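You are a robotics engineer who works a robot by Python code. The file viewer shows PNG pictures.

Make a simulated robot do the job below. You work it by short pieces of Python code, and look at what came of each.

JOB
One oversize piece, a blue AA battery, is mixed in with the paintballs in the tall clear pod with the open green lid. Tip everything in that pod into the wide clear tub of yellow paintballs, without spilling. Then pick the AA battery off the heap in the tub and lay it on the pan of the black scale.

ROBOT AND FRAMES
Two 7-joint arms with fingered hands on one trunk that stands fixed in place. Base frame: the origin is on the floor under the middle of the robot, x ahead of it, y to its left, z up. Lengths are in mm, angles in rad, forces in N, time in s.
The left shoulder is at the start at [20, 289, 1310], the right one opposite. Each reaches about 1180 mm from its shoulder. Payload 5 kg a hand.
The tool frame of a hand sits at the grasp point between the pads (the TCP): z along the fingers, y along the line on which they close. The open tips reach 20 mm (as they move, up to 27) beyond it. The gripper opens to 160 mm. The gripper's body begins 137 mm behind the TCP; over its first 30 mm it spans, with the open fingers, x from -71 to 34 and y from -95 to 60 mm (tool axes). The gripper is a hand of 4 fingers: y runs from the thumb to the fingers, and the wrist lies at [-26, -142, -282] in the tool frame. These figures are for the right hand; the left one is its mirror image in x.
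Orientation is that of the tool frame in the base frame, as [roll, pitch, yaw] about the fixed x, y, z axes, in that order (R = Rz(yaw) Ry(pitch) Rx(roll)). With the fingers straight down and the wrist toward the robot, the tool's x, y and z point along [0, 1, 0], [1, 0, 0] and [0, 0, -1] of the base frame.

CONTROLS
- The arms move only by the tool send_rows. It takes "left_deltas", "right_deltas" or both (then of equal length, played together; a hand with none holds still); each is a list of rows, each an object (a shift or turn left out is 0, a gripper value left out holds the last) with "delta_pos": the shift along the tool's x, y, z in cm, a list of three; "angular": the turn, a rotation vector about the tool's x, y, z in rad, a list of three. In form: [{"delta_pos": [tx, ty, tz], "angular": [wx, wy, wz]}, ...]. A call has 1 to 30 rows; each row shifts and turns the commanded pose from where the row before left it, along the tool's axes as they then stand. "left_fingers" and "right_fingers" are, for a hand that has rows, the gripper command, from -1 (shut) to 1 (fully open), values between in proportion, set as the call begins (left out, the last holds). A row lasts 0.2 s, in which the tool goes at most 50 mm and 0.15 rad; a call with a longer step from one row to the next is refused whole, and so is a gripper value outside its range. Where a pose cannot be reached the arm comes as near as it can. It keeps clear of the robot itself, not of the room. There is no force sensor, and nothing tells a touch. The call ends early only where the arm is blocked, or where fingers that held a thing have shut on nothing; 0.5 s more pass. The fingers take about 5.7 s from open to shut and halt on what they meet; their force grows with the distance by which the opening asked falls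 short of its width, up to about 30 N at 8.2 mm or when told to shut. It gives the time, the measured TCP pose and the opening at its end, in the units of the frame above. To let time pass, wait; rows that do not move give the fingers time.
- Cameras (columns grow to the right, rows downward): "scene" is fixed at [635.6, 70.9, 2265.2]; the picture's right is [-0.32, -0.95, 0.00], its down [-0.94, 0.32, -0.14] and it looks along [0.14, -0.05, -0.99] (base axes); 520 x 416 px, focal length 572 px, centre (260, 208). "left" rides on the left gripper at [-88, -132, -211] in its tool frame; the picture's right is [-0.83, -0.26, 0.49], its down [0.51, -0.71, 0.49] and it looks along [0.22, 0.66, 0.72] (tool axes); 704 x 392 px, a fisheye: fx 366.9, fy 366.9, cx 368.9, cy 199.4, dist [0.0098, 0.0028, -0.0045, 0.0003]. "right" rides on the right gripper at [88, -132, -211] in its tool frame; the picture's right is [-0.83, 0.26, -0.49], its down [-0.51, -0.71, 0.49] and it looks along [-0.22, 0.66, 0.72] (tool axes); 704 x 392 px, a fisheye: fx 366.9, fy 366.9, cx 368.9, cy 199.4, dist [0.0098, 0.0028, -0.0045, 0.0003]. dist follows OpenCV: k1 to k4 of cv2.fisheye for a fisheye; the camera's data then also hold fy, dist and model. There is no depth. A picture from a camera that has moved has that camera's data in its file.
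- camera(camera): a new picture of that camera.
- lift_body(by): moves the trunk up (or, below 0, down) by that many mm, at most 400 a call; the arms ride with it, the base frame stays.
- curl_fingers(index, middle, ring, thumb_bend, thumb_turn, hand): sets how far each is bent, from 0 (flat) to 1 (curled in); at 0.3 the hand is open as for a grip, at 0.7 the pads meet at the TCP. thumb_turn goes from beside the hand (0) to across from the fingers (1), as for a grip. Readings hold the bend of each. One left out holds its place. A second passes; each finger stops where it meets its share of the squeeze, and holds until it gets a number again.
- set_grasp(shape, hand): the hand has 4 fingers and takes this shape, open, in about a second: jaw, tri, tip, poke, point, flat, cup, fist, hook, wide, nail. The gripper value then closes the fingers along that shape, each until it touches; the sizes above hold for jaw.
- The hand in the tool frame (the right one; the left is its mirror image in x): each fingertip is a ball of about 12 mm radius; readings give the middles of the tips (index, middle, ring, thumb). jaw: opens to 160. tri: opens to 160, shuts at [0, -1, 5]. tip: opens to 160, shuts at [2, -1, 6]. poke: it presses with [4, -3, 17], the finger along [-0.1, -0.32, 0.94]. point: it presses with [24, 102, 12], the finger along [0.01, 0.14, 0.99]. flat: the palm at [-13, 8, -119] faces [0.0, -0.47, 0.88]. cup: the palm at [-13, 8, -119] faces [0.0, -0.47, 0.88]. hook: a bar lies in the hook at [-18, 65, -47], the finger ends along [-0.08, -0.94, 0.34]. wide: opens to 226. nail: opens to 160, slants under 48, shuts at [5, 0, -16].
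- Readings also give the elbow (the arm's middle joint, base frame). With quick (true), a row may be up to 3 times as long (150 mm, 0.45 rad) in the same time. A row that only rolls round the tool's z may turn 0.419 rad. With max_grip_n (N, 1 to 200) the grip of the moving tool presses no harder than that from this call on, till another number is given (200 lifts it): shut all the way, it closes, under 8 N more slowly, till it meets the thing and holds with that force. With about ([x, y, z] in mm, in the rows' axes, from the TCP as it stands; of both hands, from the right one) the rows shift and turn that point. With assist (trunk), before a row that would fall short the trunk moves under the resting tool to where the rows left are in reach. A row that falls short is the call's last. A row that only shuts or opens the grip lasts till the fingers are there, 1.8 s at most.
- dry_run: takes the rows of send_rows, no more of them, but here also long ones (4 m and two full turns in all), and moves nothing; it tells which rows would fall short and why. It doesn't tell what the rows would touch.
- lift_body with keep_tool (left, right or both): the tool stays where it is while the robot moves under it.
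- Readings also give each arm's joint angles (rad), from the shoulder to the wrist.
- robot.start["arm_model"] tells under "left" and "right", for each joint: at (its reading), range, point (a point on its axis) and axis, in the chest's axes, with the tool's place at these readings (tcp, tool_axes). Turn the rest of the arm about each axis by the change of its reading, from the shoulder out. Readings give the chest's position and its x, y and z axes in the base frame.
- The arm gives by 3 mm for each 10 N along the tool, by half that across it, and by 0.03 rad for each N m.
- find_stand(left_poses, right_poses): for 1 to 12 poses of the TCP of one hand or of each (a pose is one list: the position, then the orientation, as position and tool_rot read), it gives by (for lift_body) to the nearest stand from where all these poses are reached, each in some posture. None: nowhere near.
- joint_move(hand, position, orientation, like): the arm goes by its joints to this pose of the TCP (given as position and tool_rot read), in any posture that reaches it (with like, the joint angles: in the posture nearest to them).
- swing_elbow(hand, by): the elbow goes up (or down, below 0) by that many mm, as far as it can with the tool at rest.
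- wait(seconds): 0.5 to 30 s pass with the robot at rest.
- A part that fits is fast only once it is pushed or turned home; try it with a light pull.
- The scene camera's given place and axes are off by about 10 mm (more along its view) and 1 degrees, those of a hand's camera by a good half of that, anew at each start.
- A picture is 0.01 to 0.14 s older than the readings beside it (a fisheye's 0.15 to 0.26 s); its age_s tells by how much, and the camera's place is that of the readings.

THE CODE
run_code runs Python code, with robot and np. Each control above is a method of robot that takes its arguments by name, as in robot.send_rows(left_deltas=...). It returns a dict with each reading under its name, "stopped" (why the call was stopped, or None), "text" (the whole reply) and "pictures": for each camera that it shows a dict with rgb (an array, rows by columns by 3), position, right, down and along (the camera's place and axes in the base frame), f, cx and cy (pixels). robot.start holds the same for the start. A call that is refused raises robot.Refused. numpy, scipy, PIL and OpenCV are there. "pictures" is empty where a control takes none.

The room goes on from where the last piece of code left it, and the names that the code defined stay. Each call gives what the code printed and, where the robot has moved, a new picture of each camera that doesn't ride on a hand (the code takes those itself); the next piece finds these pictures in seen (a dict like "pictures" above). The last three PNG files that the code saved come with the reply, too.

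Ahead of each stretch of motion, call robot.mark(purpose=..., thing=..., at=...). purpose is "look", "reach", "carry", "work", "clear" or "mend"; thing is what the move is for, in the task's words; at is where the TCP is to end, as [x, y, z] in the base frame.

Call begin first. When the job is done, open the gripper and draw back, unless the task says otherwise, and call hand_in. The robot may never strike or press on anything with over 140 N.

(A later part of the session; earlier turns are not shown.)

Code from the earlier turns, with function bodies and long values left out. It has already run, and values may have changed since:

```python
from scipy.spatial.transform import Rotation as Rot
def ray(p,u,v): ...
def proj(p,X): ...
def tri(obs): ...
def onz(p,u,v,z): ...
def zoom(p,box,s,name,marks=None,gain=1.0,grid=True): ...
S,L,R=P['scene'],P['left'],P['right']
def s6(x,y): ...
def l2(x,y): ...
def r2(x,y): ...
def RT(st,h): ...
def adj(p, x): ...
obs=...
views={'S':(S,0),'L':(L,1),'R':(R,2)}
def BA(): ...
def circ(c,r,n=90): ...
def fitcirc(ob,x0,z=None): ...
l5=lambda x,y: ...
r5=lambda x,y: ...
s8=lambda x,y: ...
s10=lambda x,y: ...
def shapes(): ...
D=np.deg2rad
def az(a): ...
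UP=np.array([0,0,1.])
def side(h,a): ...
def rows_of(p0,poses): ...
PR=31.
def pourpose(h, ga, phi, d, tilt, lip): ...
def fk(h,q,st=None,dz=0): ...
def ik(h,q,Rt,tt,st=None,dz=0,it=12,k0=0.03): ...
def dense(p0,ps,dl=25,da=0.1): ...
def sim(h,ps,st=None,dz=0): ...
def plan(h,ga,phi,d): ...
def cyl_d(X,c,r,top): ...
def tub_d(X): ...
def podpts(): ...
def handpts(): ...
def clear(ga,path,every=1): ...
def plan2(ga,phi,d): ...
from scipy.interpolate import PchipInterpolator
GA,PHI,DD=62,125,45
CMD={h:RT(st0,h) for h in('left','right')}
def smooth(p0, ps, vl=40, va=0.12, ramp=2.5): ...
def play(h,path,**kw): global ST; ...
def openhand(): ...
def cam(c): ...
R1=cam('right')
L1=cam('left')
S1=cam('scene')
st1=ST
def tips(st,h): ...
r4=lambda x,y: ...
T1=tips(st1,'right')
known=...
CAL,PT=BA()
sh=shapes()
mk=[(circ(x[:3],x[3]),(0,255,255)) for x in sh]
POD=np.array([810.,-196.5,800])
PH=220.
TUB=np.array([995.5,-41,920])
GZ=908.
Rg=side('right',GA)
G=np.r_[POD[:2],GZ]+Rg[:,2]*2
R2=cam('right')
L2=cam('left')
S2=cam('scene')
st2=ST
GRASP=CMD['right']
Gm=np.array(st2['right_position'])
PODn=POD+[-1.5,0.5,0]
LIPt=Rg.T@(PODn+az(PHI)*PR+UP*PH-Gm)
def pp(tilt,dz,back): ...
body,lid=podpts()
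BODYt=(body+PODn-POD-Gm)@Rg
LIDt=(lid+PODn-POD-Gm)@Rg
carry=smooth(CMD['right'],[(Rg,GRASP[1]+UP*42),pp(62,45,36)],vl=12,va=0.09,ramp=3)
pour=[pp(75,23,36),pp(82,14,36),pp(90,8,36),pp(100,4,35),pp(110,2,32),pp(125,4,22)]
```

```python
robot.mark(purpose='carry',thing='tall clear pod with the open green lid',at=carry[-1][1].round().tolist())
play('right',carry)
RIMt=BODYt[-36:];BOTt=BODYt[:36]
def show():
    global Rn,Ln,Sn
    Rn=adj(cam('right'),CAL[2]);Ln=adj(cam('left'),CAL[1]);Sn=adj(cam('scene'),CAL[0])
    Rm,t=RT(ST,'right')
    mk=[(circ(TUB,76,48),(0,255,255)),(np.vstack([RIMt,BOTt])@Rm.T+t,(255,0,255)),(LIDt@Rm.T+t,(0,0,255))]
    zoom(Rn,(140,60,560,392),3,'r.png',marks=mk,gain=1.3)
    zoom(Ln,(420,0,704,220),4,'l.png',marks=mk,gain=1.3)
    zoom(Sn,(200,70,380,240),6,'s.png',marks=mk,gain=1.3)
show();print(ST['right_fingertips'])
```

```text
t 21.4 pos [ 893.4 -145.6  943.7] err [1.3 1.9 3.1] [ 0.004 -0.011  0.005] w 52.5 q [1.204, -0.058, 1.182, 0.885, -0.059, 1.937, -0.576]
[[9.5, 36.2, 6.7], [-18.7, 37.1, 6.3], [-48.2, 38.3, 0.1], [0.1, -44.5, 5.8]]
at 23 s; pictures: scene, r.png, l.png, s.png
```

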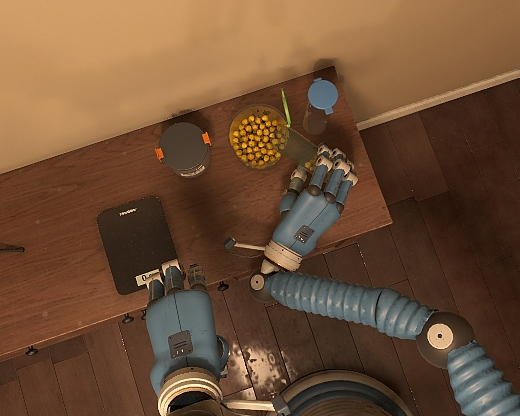

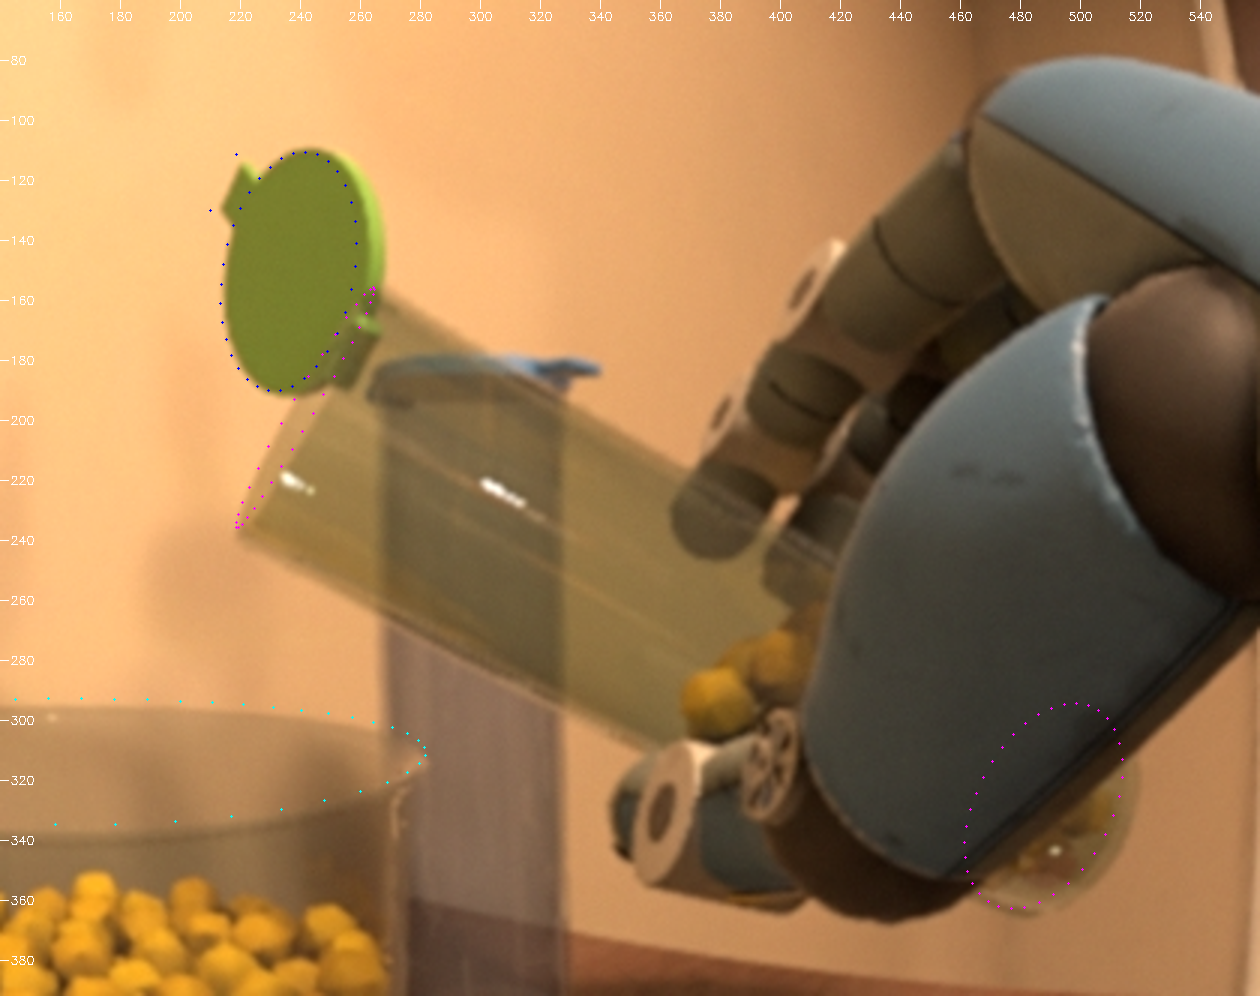

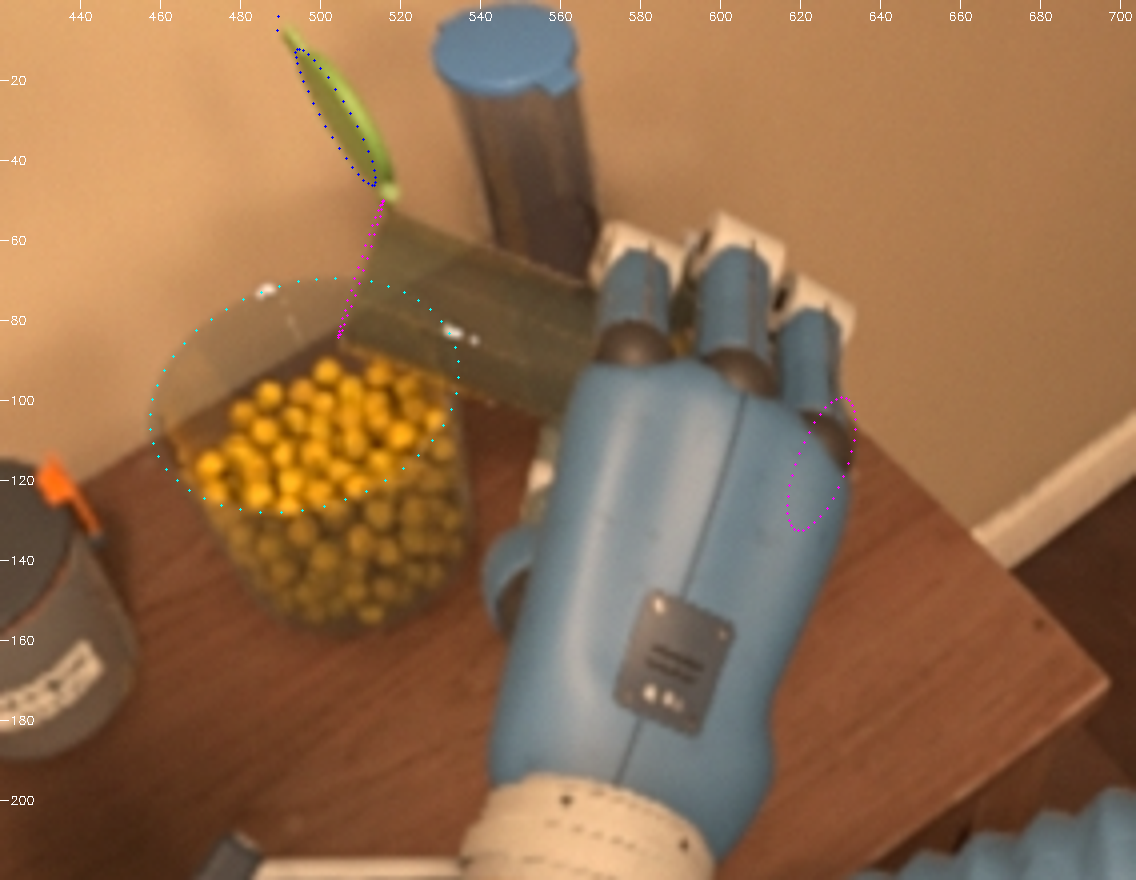

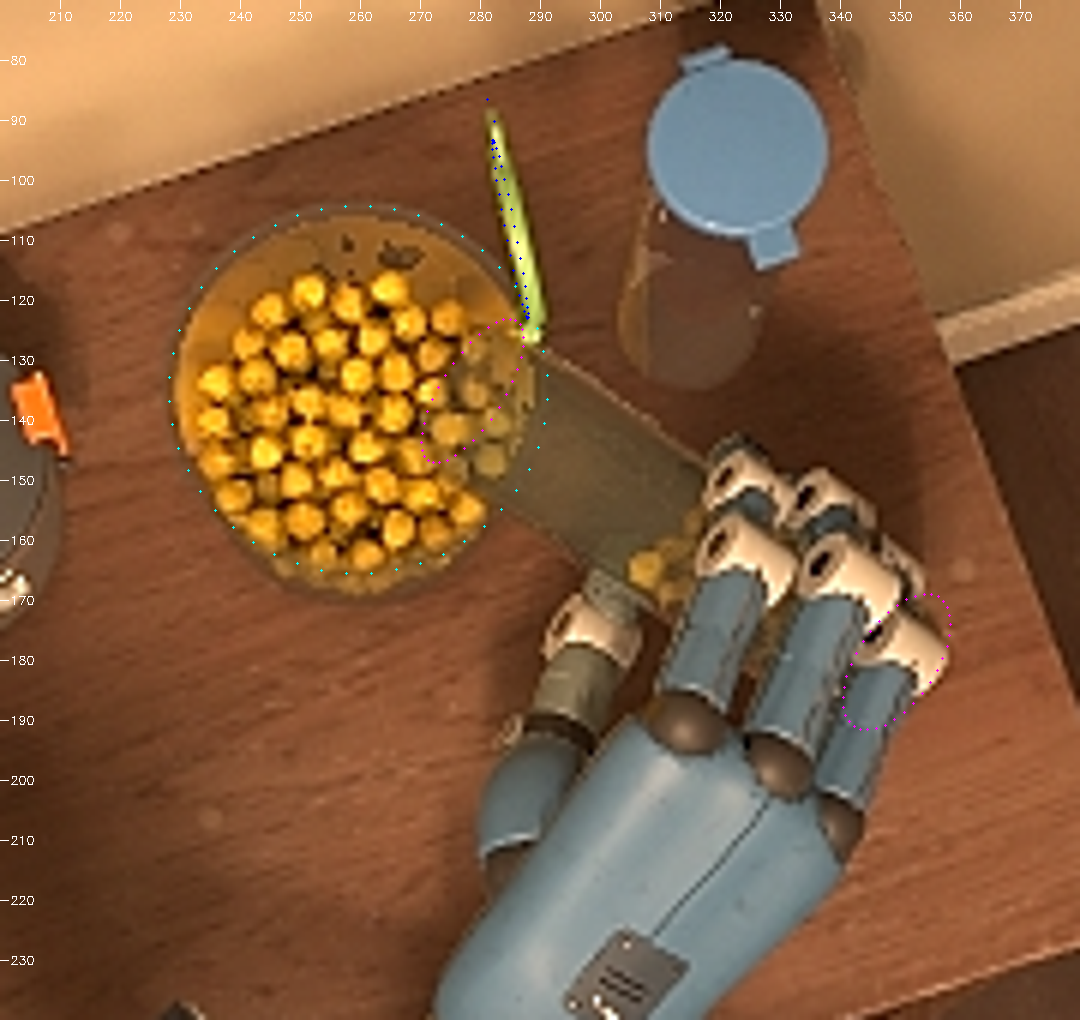

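```python
robot.mark(purpose='work',thing='tip the pod into the wide clear tub of yellow paintballs',at=pp(120,0,28)[1].round().tolist())
KT=[62,75,82,90,100,110,120,130];KZ=[45,21,12,6,1,-1,0,4];KB=[36,37,38,38,37,35,30,22]
fz=PchipInterpolator(KT,KZ);fb=PchipInterpolator(KT,KB)
def pt_(t): return pp(t,float(fz(t)),float(fb(t)))
ts=62+np.cumsum([1,2,2.5,2.5,2.5,2.5,2,2,1.5,1.5,1.2,1.2,1,1,1,1,.8,.8])
print(ts[-1])
play('right',[pt_(t) for t in ts])
def show(box=(60,60,480,392)):
    global Rn,Ln,Sn
    Rn=adj(cam('right'),CAL[2]);Ln=adj(cam('left'),CAL[1]);Sn=adj(cam('scene'),CAL[0])
    Rm,t=RT(ST,'right')
    mk=[(circ(TUB,76,48),(0,255,255)),(np.vstack([RIMt,BOTt])@Rm.T+t,(255,0,255))]
    zoom(Rn,box,3,'r.png',marks=mk,gain=1.3)
    zoom(Ln,(420,0,704,220),4,'l.png',marks=mk,gain=1.3)
    zoom(Sn,(200,70,380,240),6,'s.png',marks=mk,gain=1.3)
show()
```

```text
90.0
t 28.0 pos [ 892.5 -146.4  960.4] err [0.6 1.3 3.1] [0.002 0.001 0.003] w 52.5 q [1.307, -0.038, 1.082, 0.99, 0.024, 1.918, -1.051]
at 29 s; pictures: scene, r.png, l.png, s.png
```

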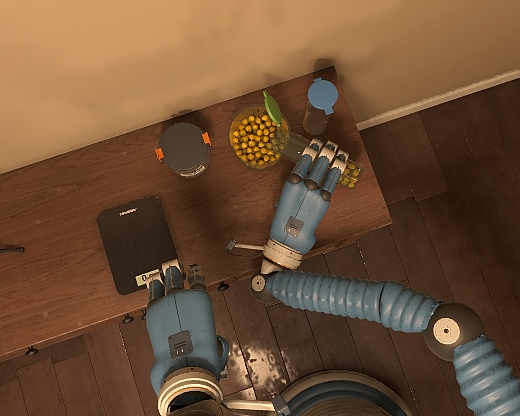

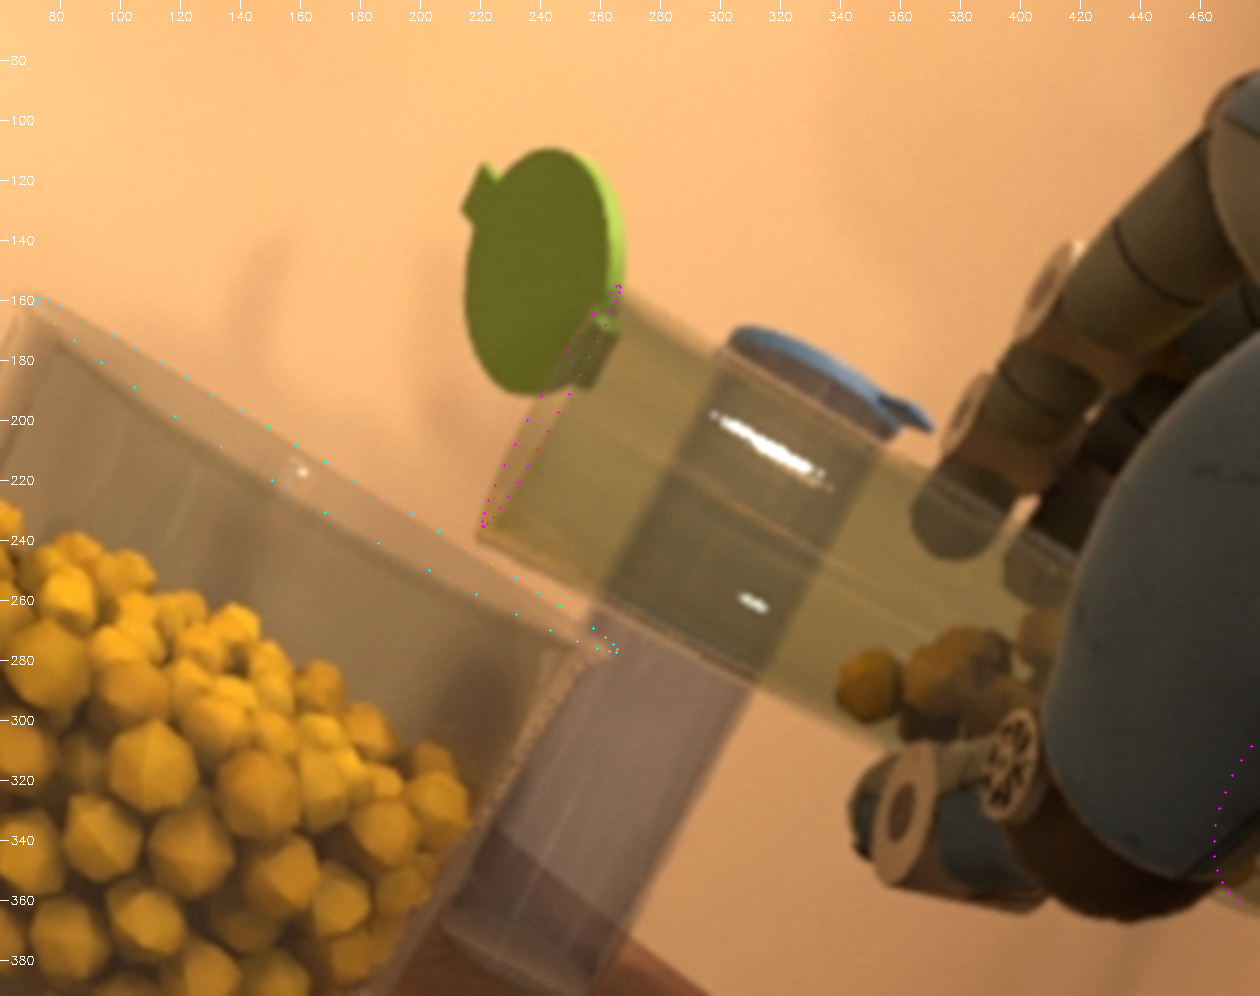

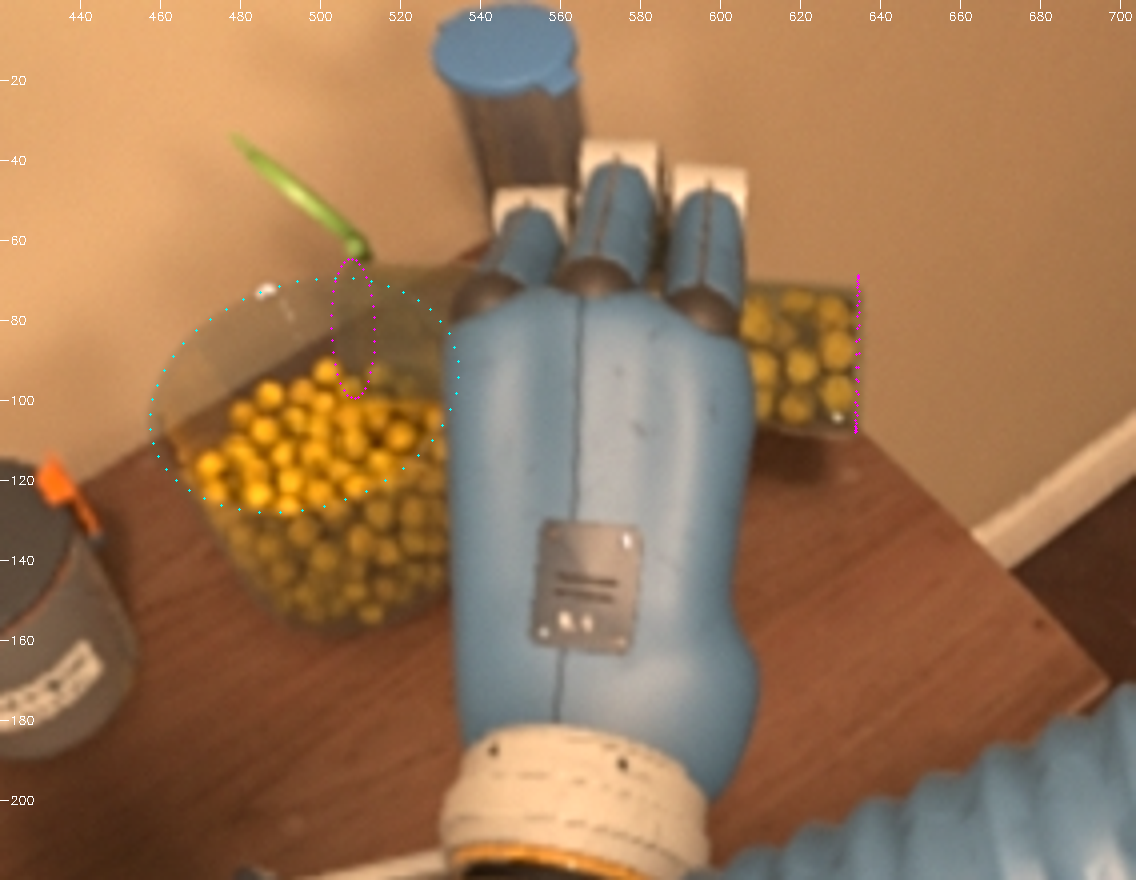

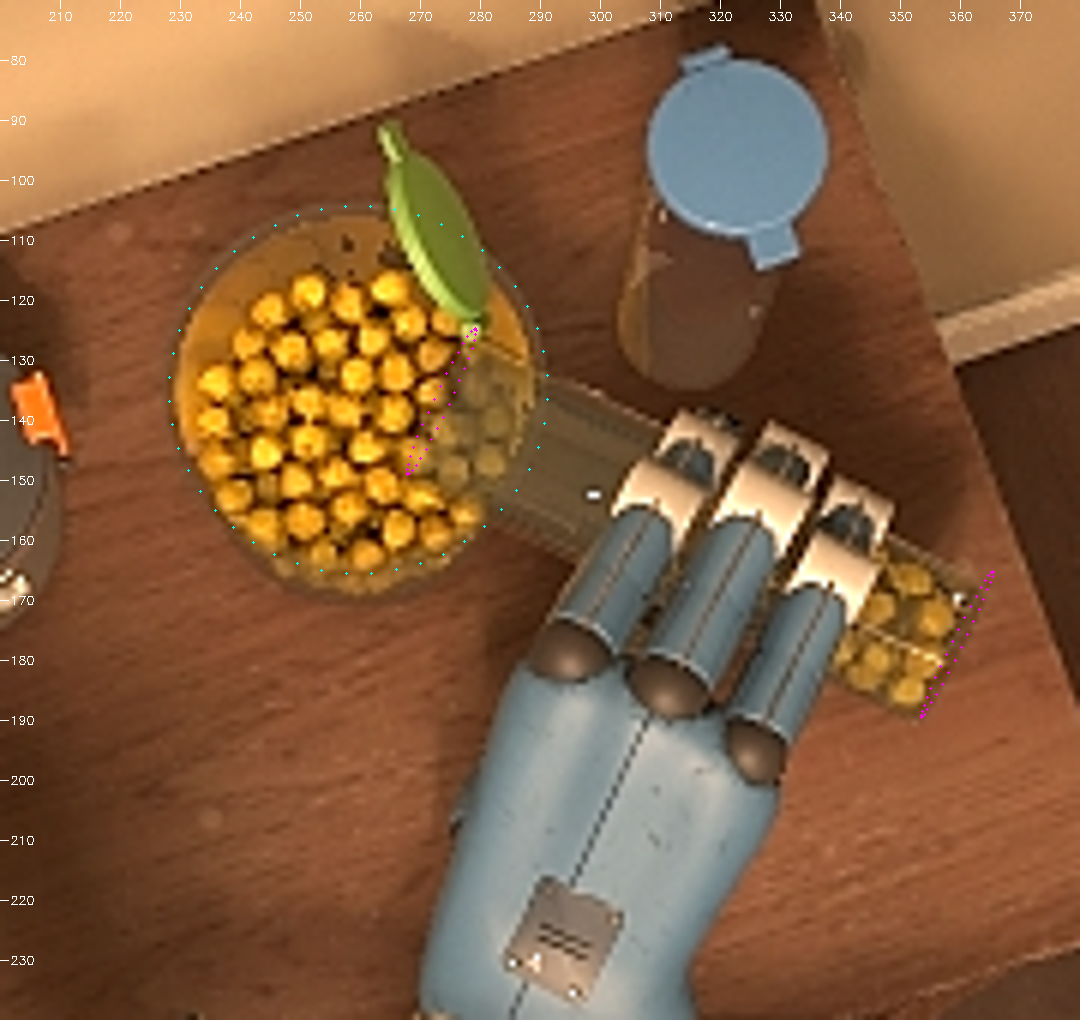

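```python
KT=[62,75,82,90,100,110,120,130];KZ=[45,21,12,6,-2,-7,-5,1];KB=[36,37,38,38,38,37,34,24]
fz=PchipInterpolator(KT,KZ);fb=PchipInterpolator(KT,KB)
clear(GA,[(pt_(t)[0],pt_(t)[1]+[.6,1.3,3]) for t in (90,95,100,105,110,115,120,125,130)])
play('right',[pt_(t) for t in np.linspace(90,108,29)[1:]])
show()
```

```text
tilt  90 tcp [ 892. -146.  960.]  | pod blue 52 tub 7 tab 129 | lid blue 67 tub 43 tab 164 | hand blue 41 tub 37 tab 100
tilt  95 tcp [ 895. -144.  966.]  | pod blue 52 tub 6 tab 125 | lid blue 69 tub 36 tab 157 | hand blue 40 tub 38 tab 102
tilt 100 tcp [ 897. -141.  971.]  | pod blue 52 tub 6 tab 121 | lid blue 72 tub 30 tab 151 | hand blue 39 tub 38 tab 105
tilt 105 tcp [ 901. -138.  977.]  | pod blue 52 tub 6 tab 117 | lid blue 74 tub 24 tab 145 | hand blue 39 tub 38 tab 109
tilt 110 tcp [ 905. -133.  983.]  | pod blue 52 tub 7 tab 115 | lid blue 77 tub 19 tab 141 | hand blue 37 tub 37 tab 114
tilt 114 tcp [ 911. -128.  992.]  | pod blue 50 tub 12 tab 116 | lid blue 80 tub 16 tab 138 | hand blue 36 tub 36 tab 122
tilt 119 tcp [ 917. -122. 1000.]  | pod blue 49 tub 17 tab 117 | lid blue 83 tub 13 tab 135 | hand blue 37 tub 37 tab 131
tilt 125 tcp [ 925. -114. 1009.]  | pod blue 49 tub 24 tab 119 | lid blue 88 tub 11 tab 133 | hand blue 41 tub 37 tab 140
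tilt 130 tcp [ 935. -104. 1019.]  | pod blue 51 tub 34 tab 123 | lid blue 95 tub 11 tab 132 | hand blue 47 tub 38 tab 150
t 39.3 pos [ 902.7 -136.1  981. ] err [-0.3  0.4  3.7] [ 0.002 -0.005  0.003] w 52.5 q [1.363, -0.075, 1.042, 0.969, 0.084, 1.854, -1.367]
at 41 s; pictures: scene, r.png, l.png, s.png
```

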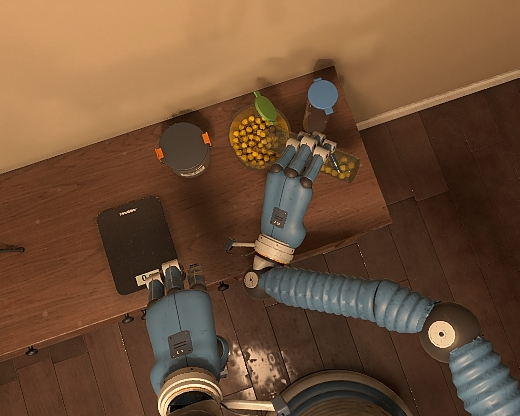

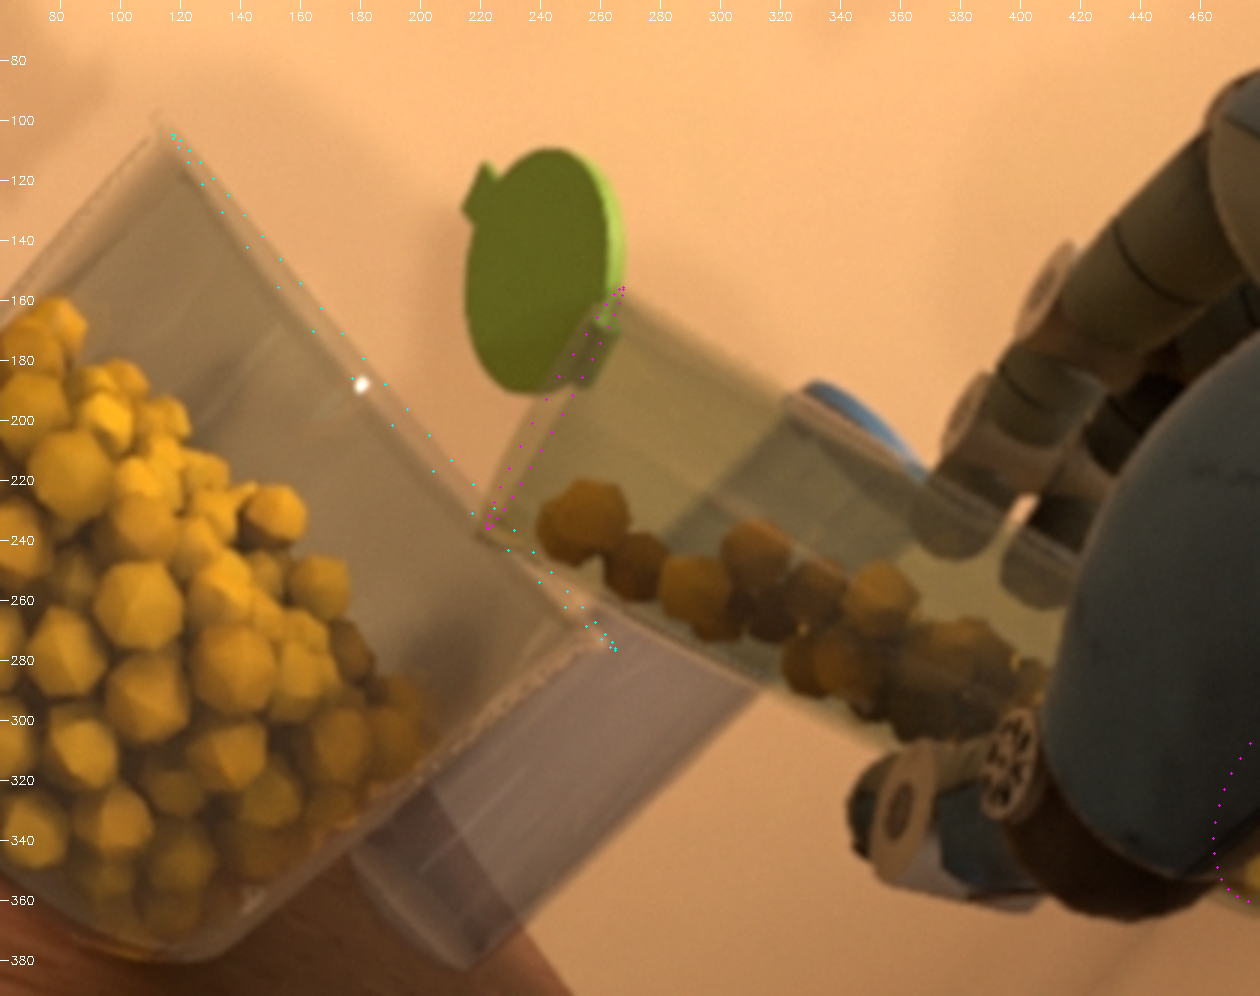

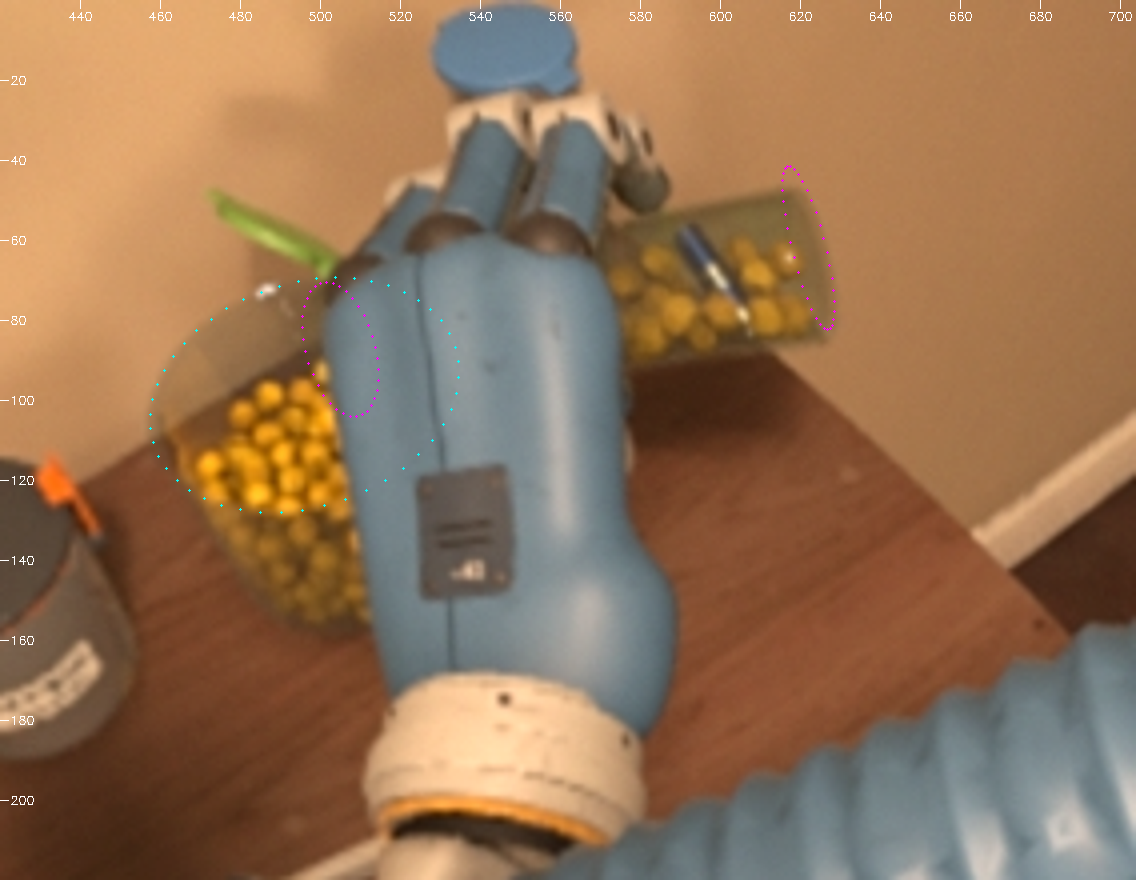

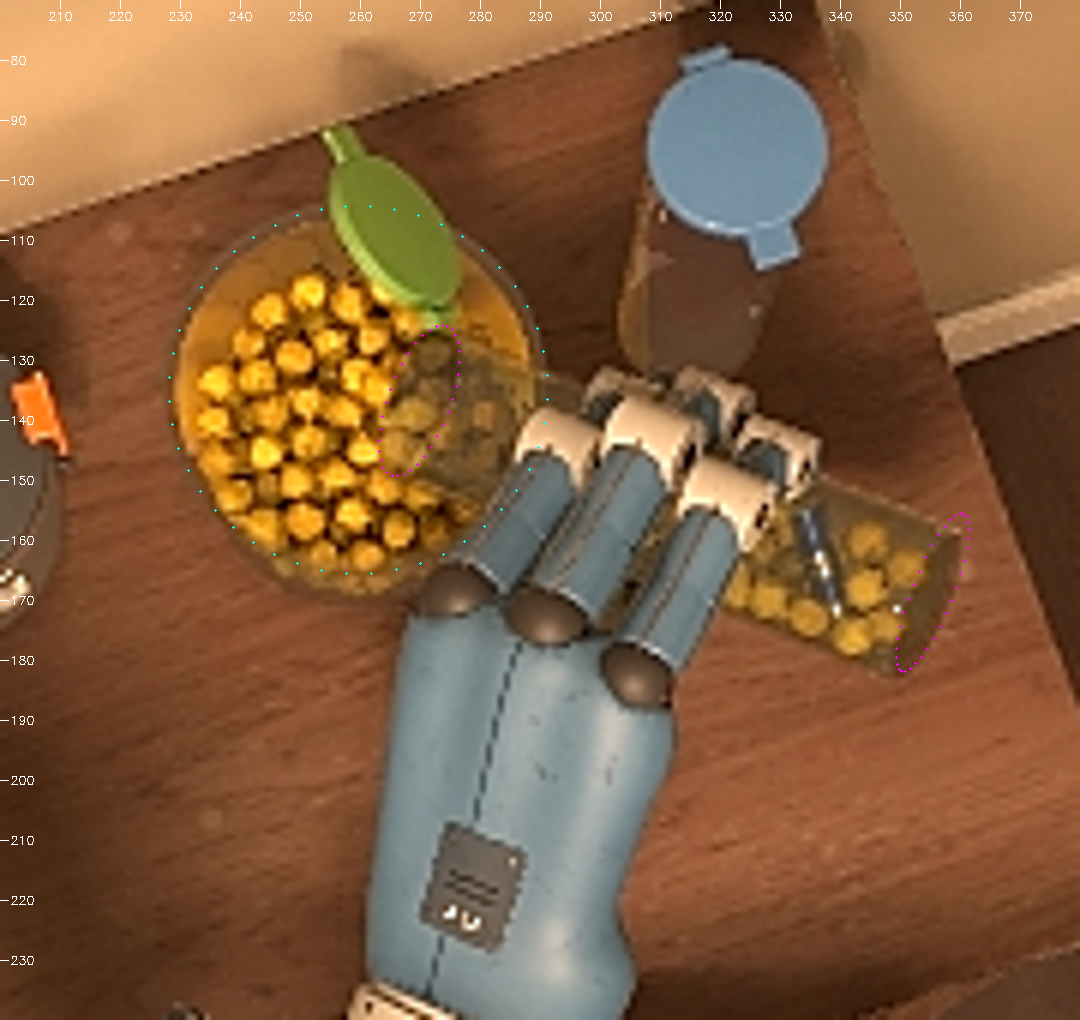

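```python
KT=[108,112,116,120,125,130];KZ=[float(fz(108)),-7,-7,-5,-2,1];KB=[float(fb(108)),30,27,26,25,24]
fz=PchipInterpolator(KT,KZ);fb=PchipInterpolator(KT,KB)
clear(GA,[(pt_(t)[0],pt_(t)[1]+[0,0.5,3]) for t in (110,115,120,125,130)])
play('right',[pt_(t) for t in np.linspace(108,117,21)[1:]])
show((60,20,480,392));print(ST['right_fingertips'])
```

```text
tilt 110 tcp [ 908. -131.  983.]  | pod blue 52 tub 8 tab 116 | lid blue 79 tub 19 tab 141 | hand blue 36 tub 34 tab 115
tilt 114 tcp [ 916. -123.  991.]  | pod blue 49 tub 14 tab 115 | lid blue 86 tub 15 tab 137 | hand blue 36 tub 29 tab 122
tilt 119 tcp [ 922. -117. 1000.]  | pod blue 49 tub 20 tab 117 | lid blue 89 tub 13 tab 135 | hand blue 39 tub 31 tab 131
tilt 125 tcp [ 928. -111. 1010.]  | pod blue 49 tub 27 tab 120 | lid blue 91 tub 12 tab 134 | hand blue 41 tub 34 tab 140
tilt 130 tcp [ 934. -105. 1019.]  | pod blue 51 tub 33 tab 123 | lid blue 94 tub 11 tab 132 | hand blue 46 tub 39 tab 150
t 48.9 pos [ 916.5 -120.1  992.9] err [-1.9  1.   1.6] [ 0.004 -0.006  0.004] w 52.0 q [1.386, -0.131, 1.018, 0.881, 0.129, 1.775, -1.531]
[[9.5, 36.2, 6.7], [-18.7, 37.1, 6.3], [-48.2, 38.3, -0.5], [0.8, -43.3, 4.3]]
at 50 s; pictures: scene, r.png, l.png, s.png
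```

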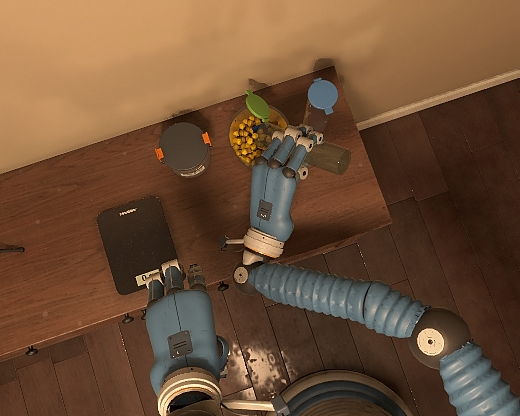

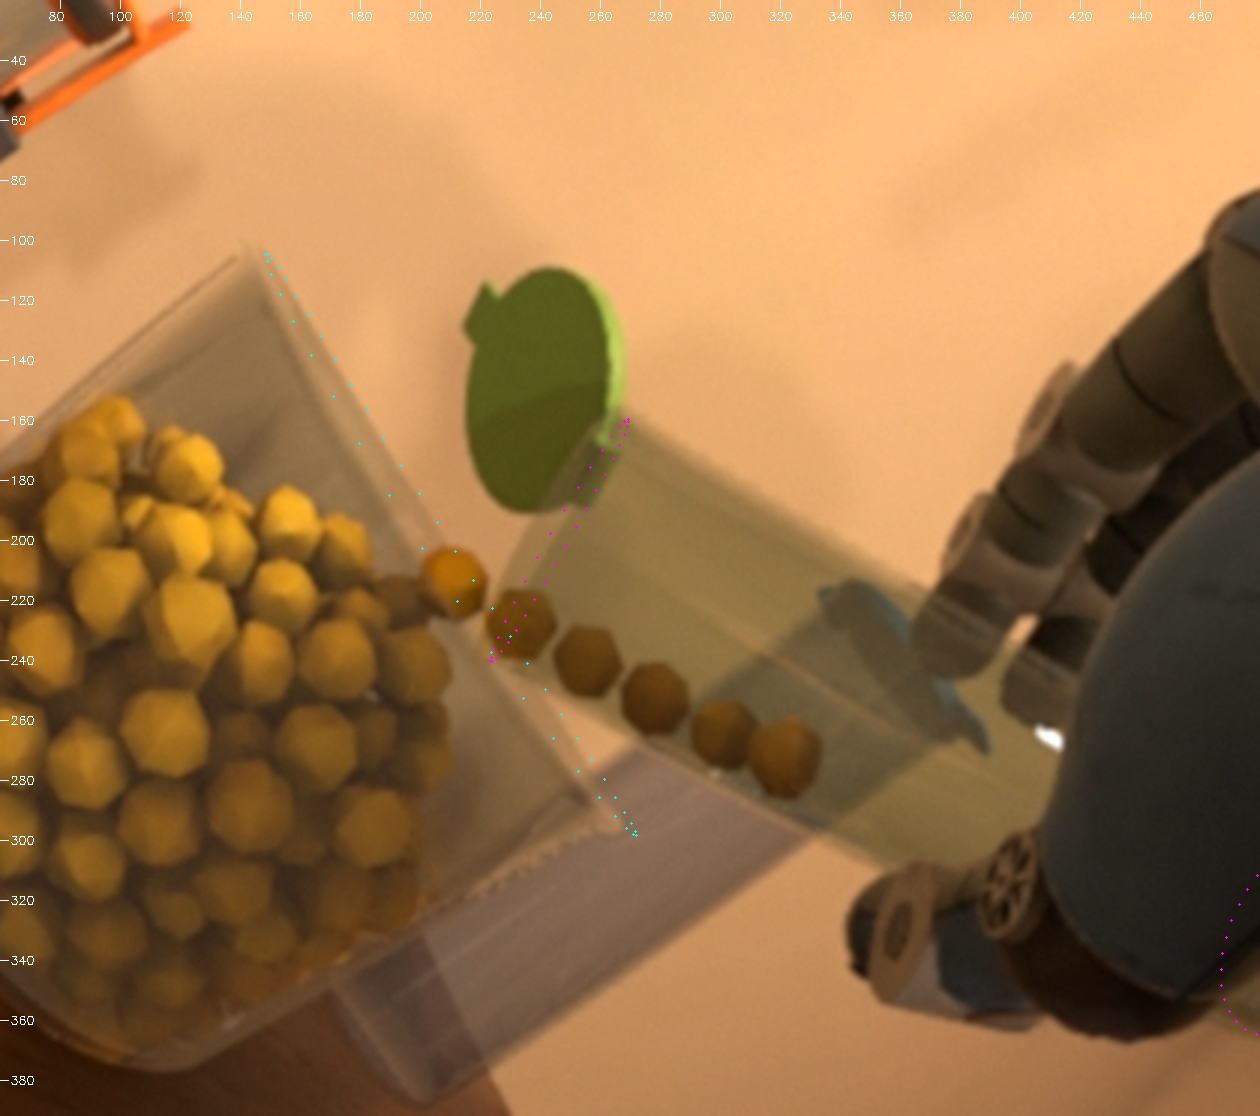

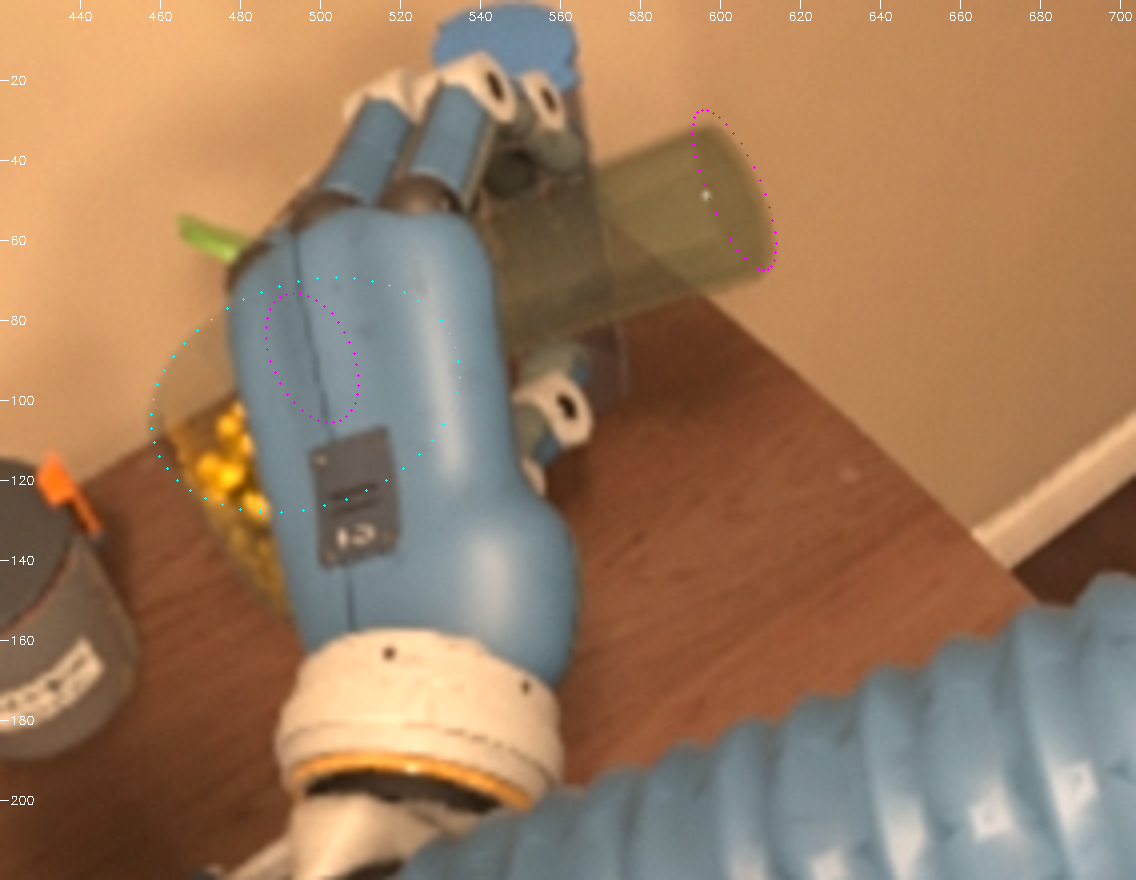

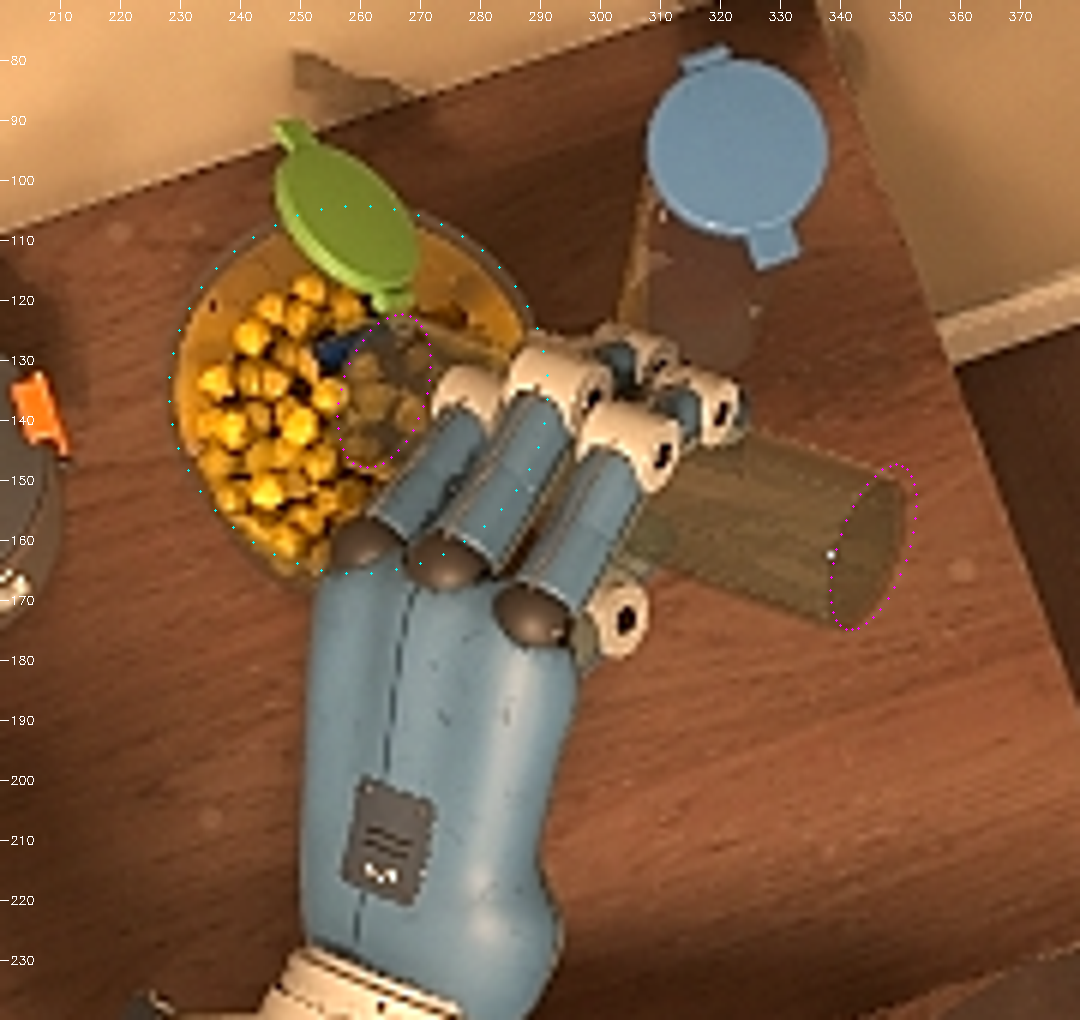

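```python
path=smooth(CMD['right'],[pp(119,-4,42),pp(124,2,47)],vl=2.2,va=0.014,ramp=2)
print(len(path));clear(GA,[(a,b+[0,.5,2]) for a,b in path],3)
play('right',path+[path[-1]]*3)
show((60,20,480,392))
```

```text
15
tilt 117 tcp [ 918. -121.  993.]  | pod blue 49 tub 15 tab 114 | lid blue 87 tub 13 tab 135 | hand blue 37 tub 30 tab 124
tilt 117 tcp [ 913. -126.  995.]  | pod blue 49 tub 12 tab 115 | lid blue 80 tub 13 tab 135 | hand blue 36 tub 38 tab 125
tilt 118 tcp [ 910. -129.  998.]  | pod blue 49 tub 12 tab 117 | lid blue 75 tub 14 tab 136 | hand blue 36 tub 44 tab 129
tilt 120 tcp [ 910. -129. 1003.]  | pod blue 49 tub 13 tab 118 | lid blue 74 tub 14 tab 136 | hand blue 36 tub 48 tab 133
tilt 123 tcp [ 911. -128. 1009.]  | pod blue 49 tub 15 tab 122 | lid blue 72 tub 15 tab 137 | hand blue 38 tub 52 tab 140
t 57.8 pos [ 912.  -127.2 1011.6] err [0.8 1.1 1.8] [ 0.    -0.002  0.003] w 52.0 q [1.442, -0.099, 0.998, 0.976, 0.173, 1.792, -1.649]
at 58 s; pictures: scene, r.png, l.png, s.png
```

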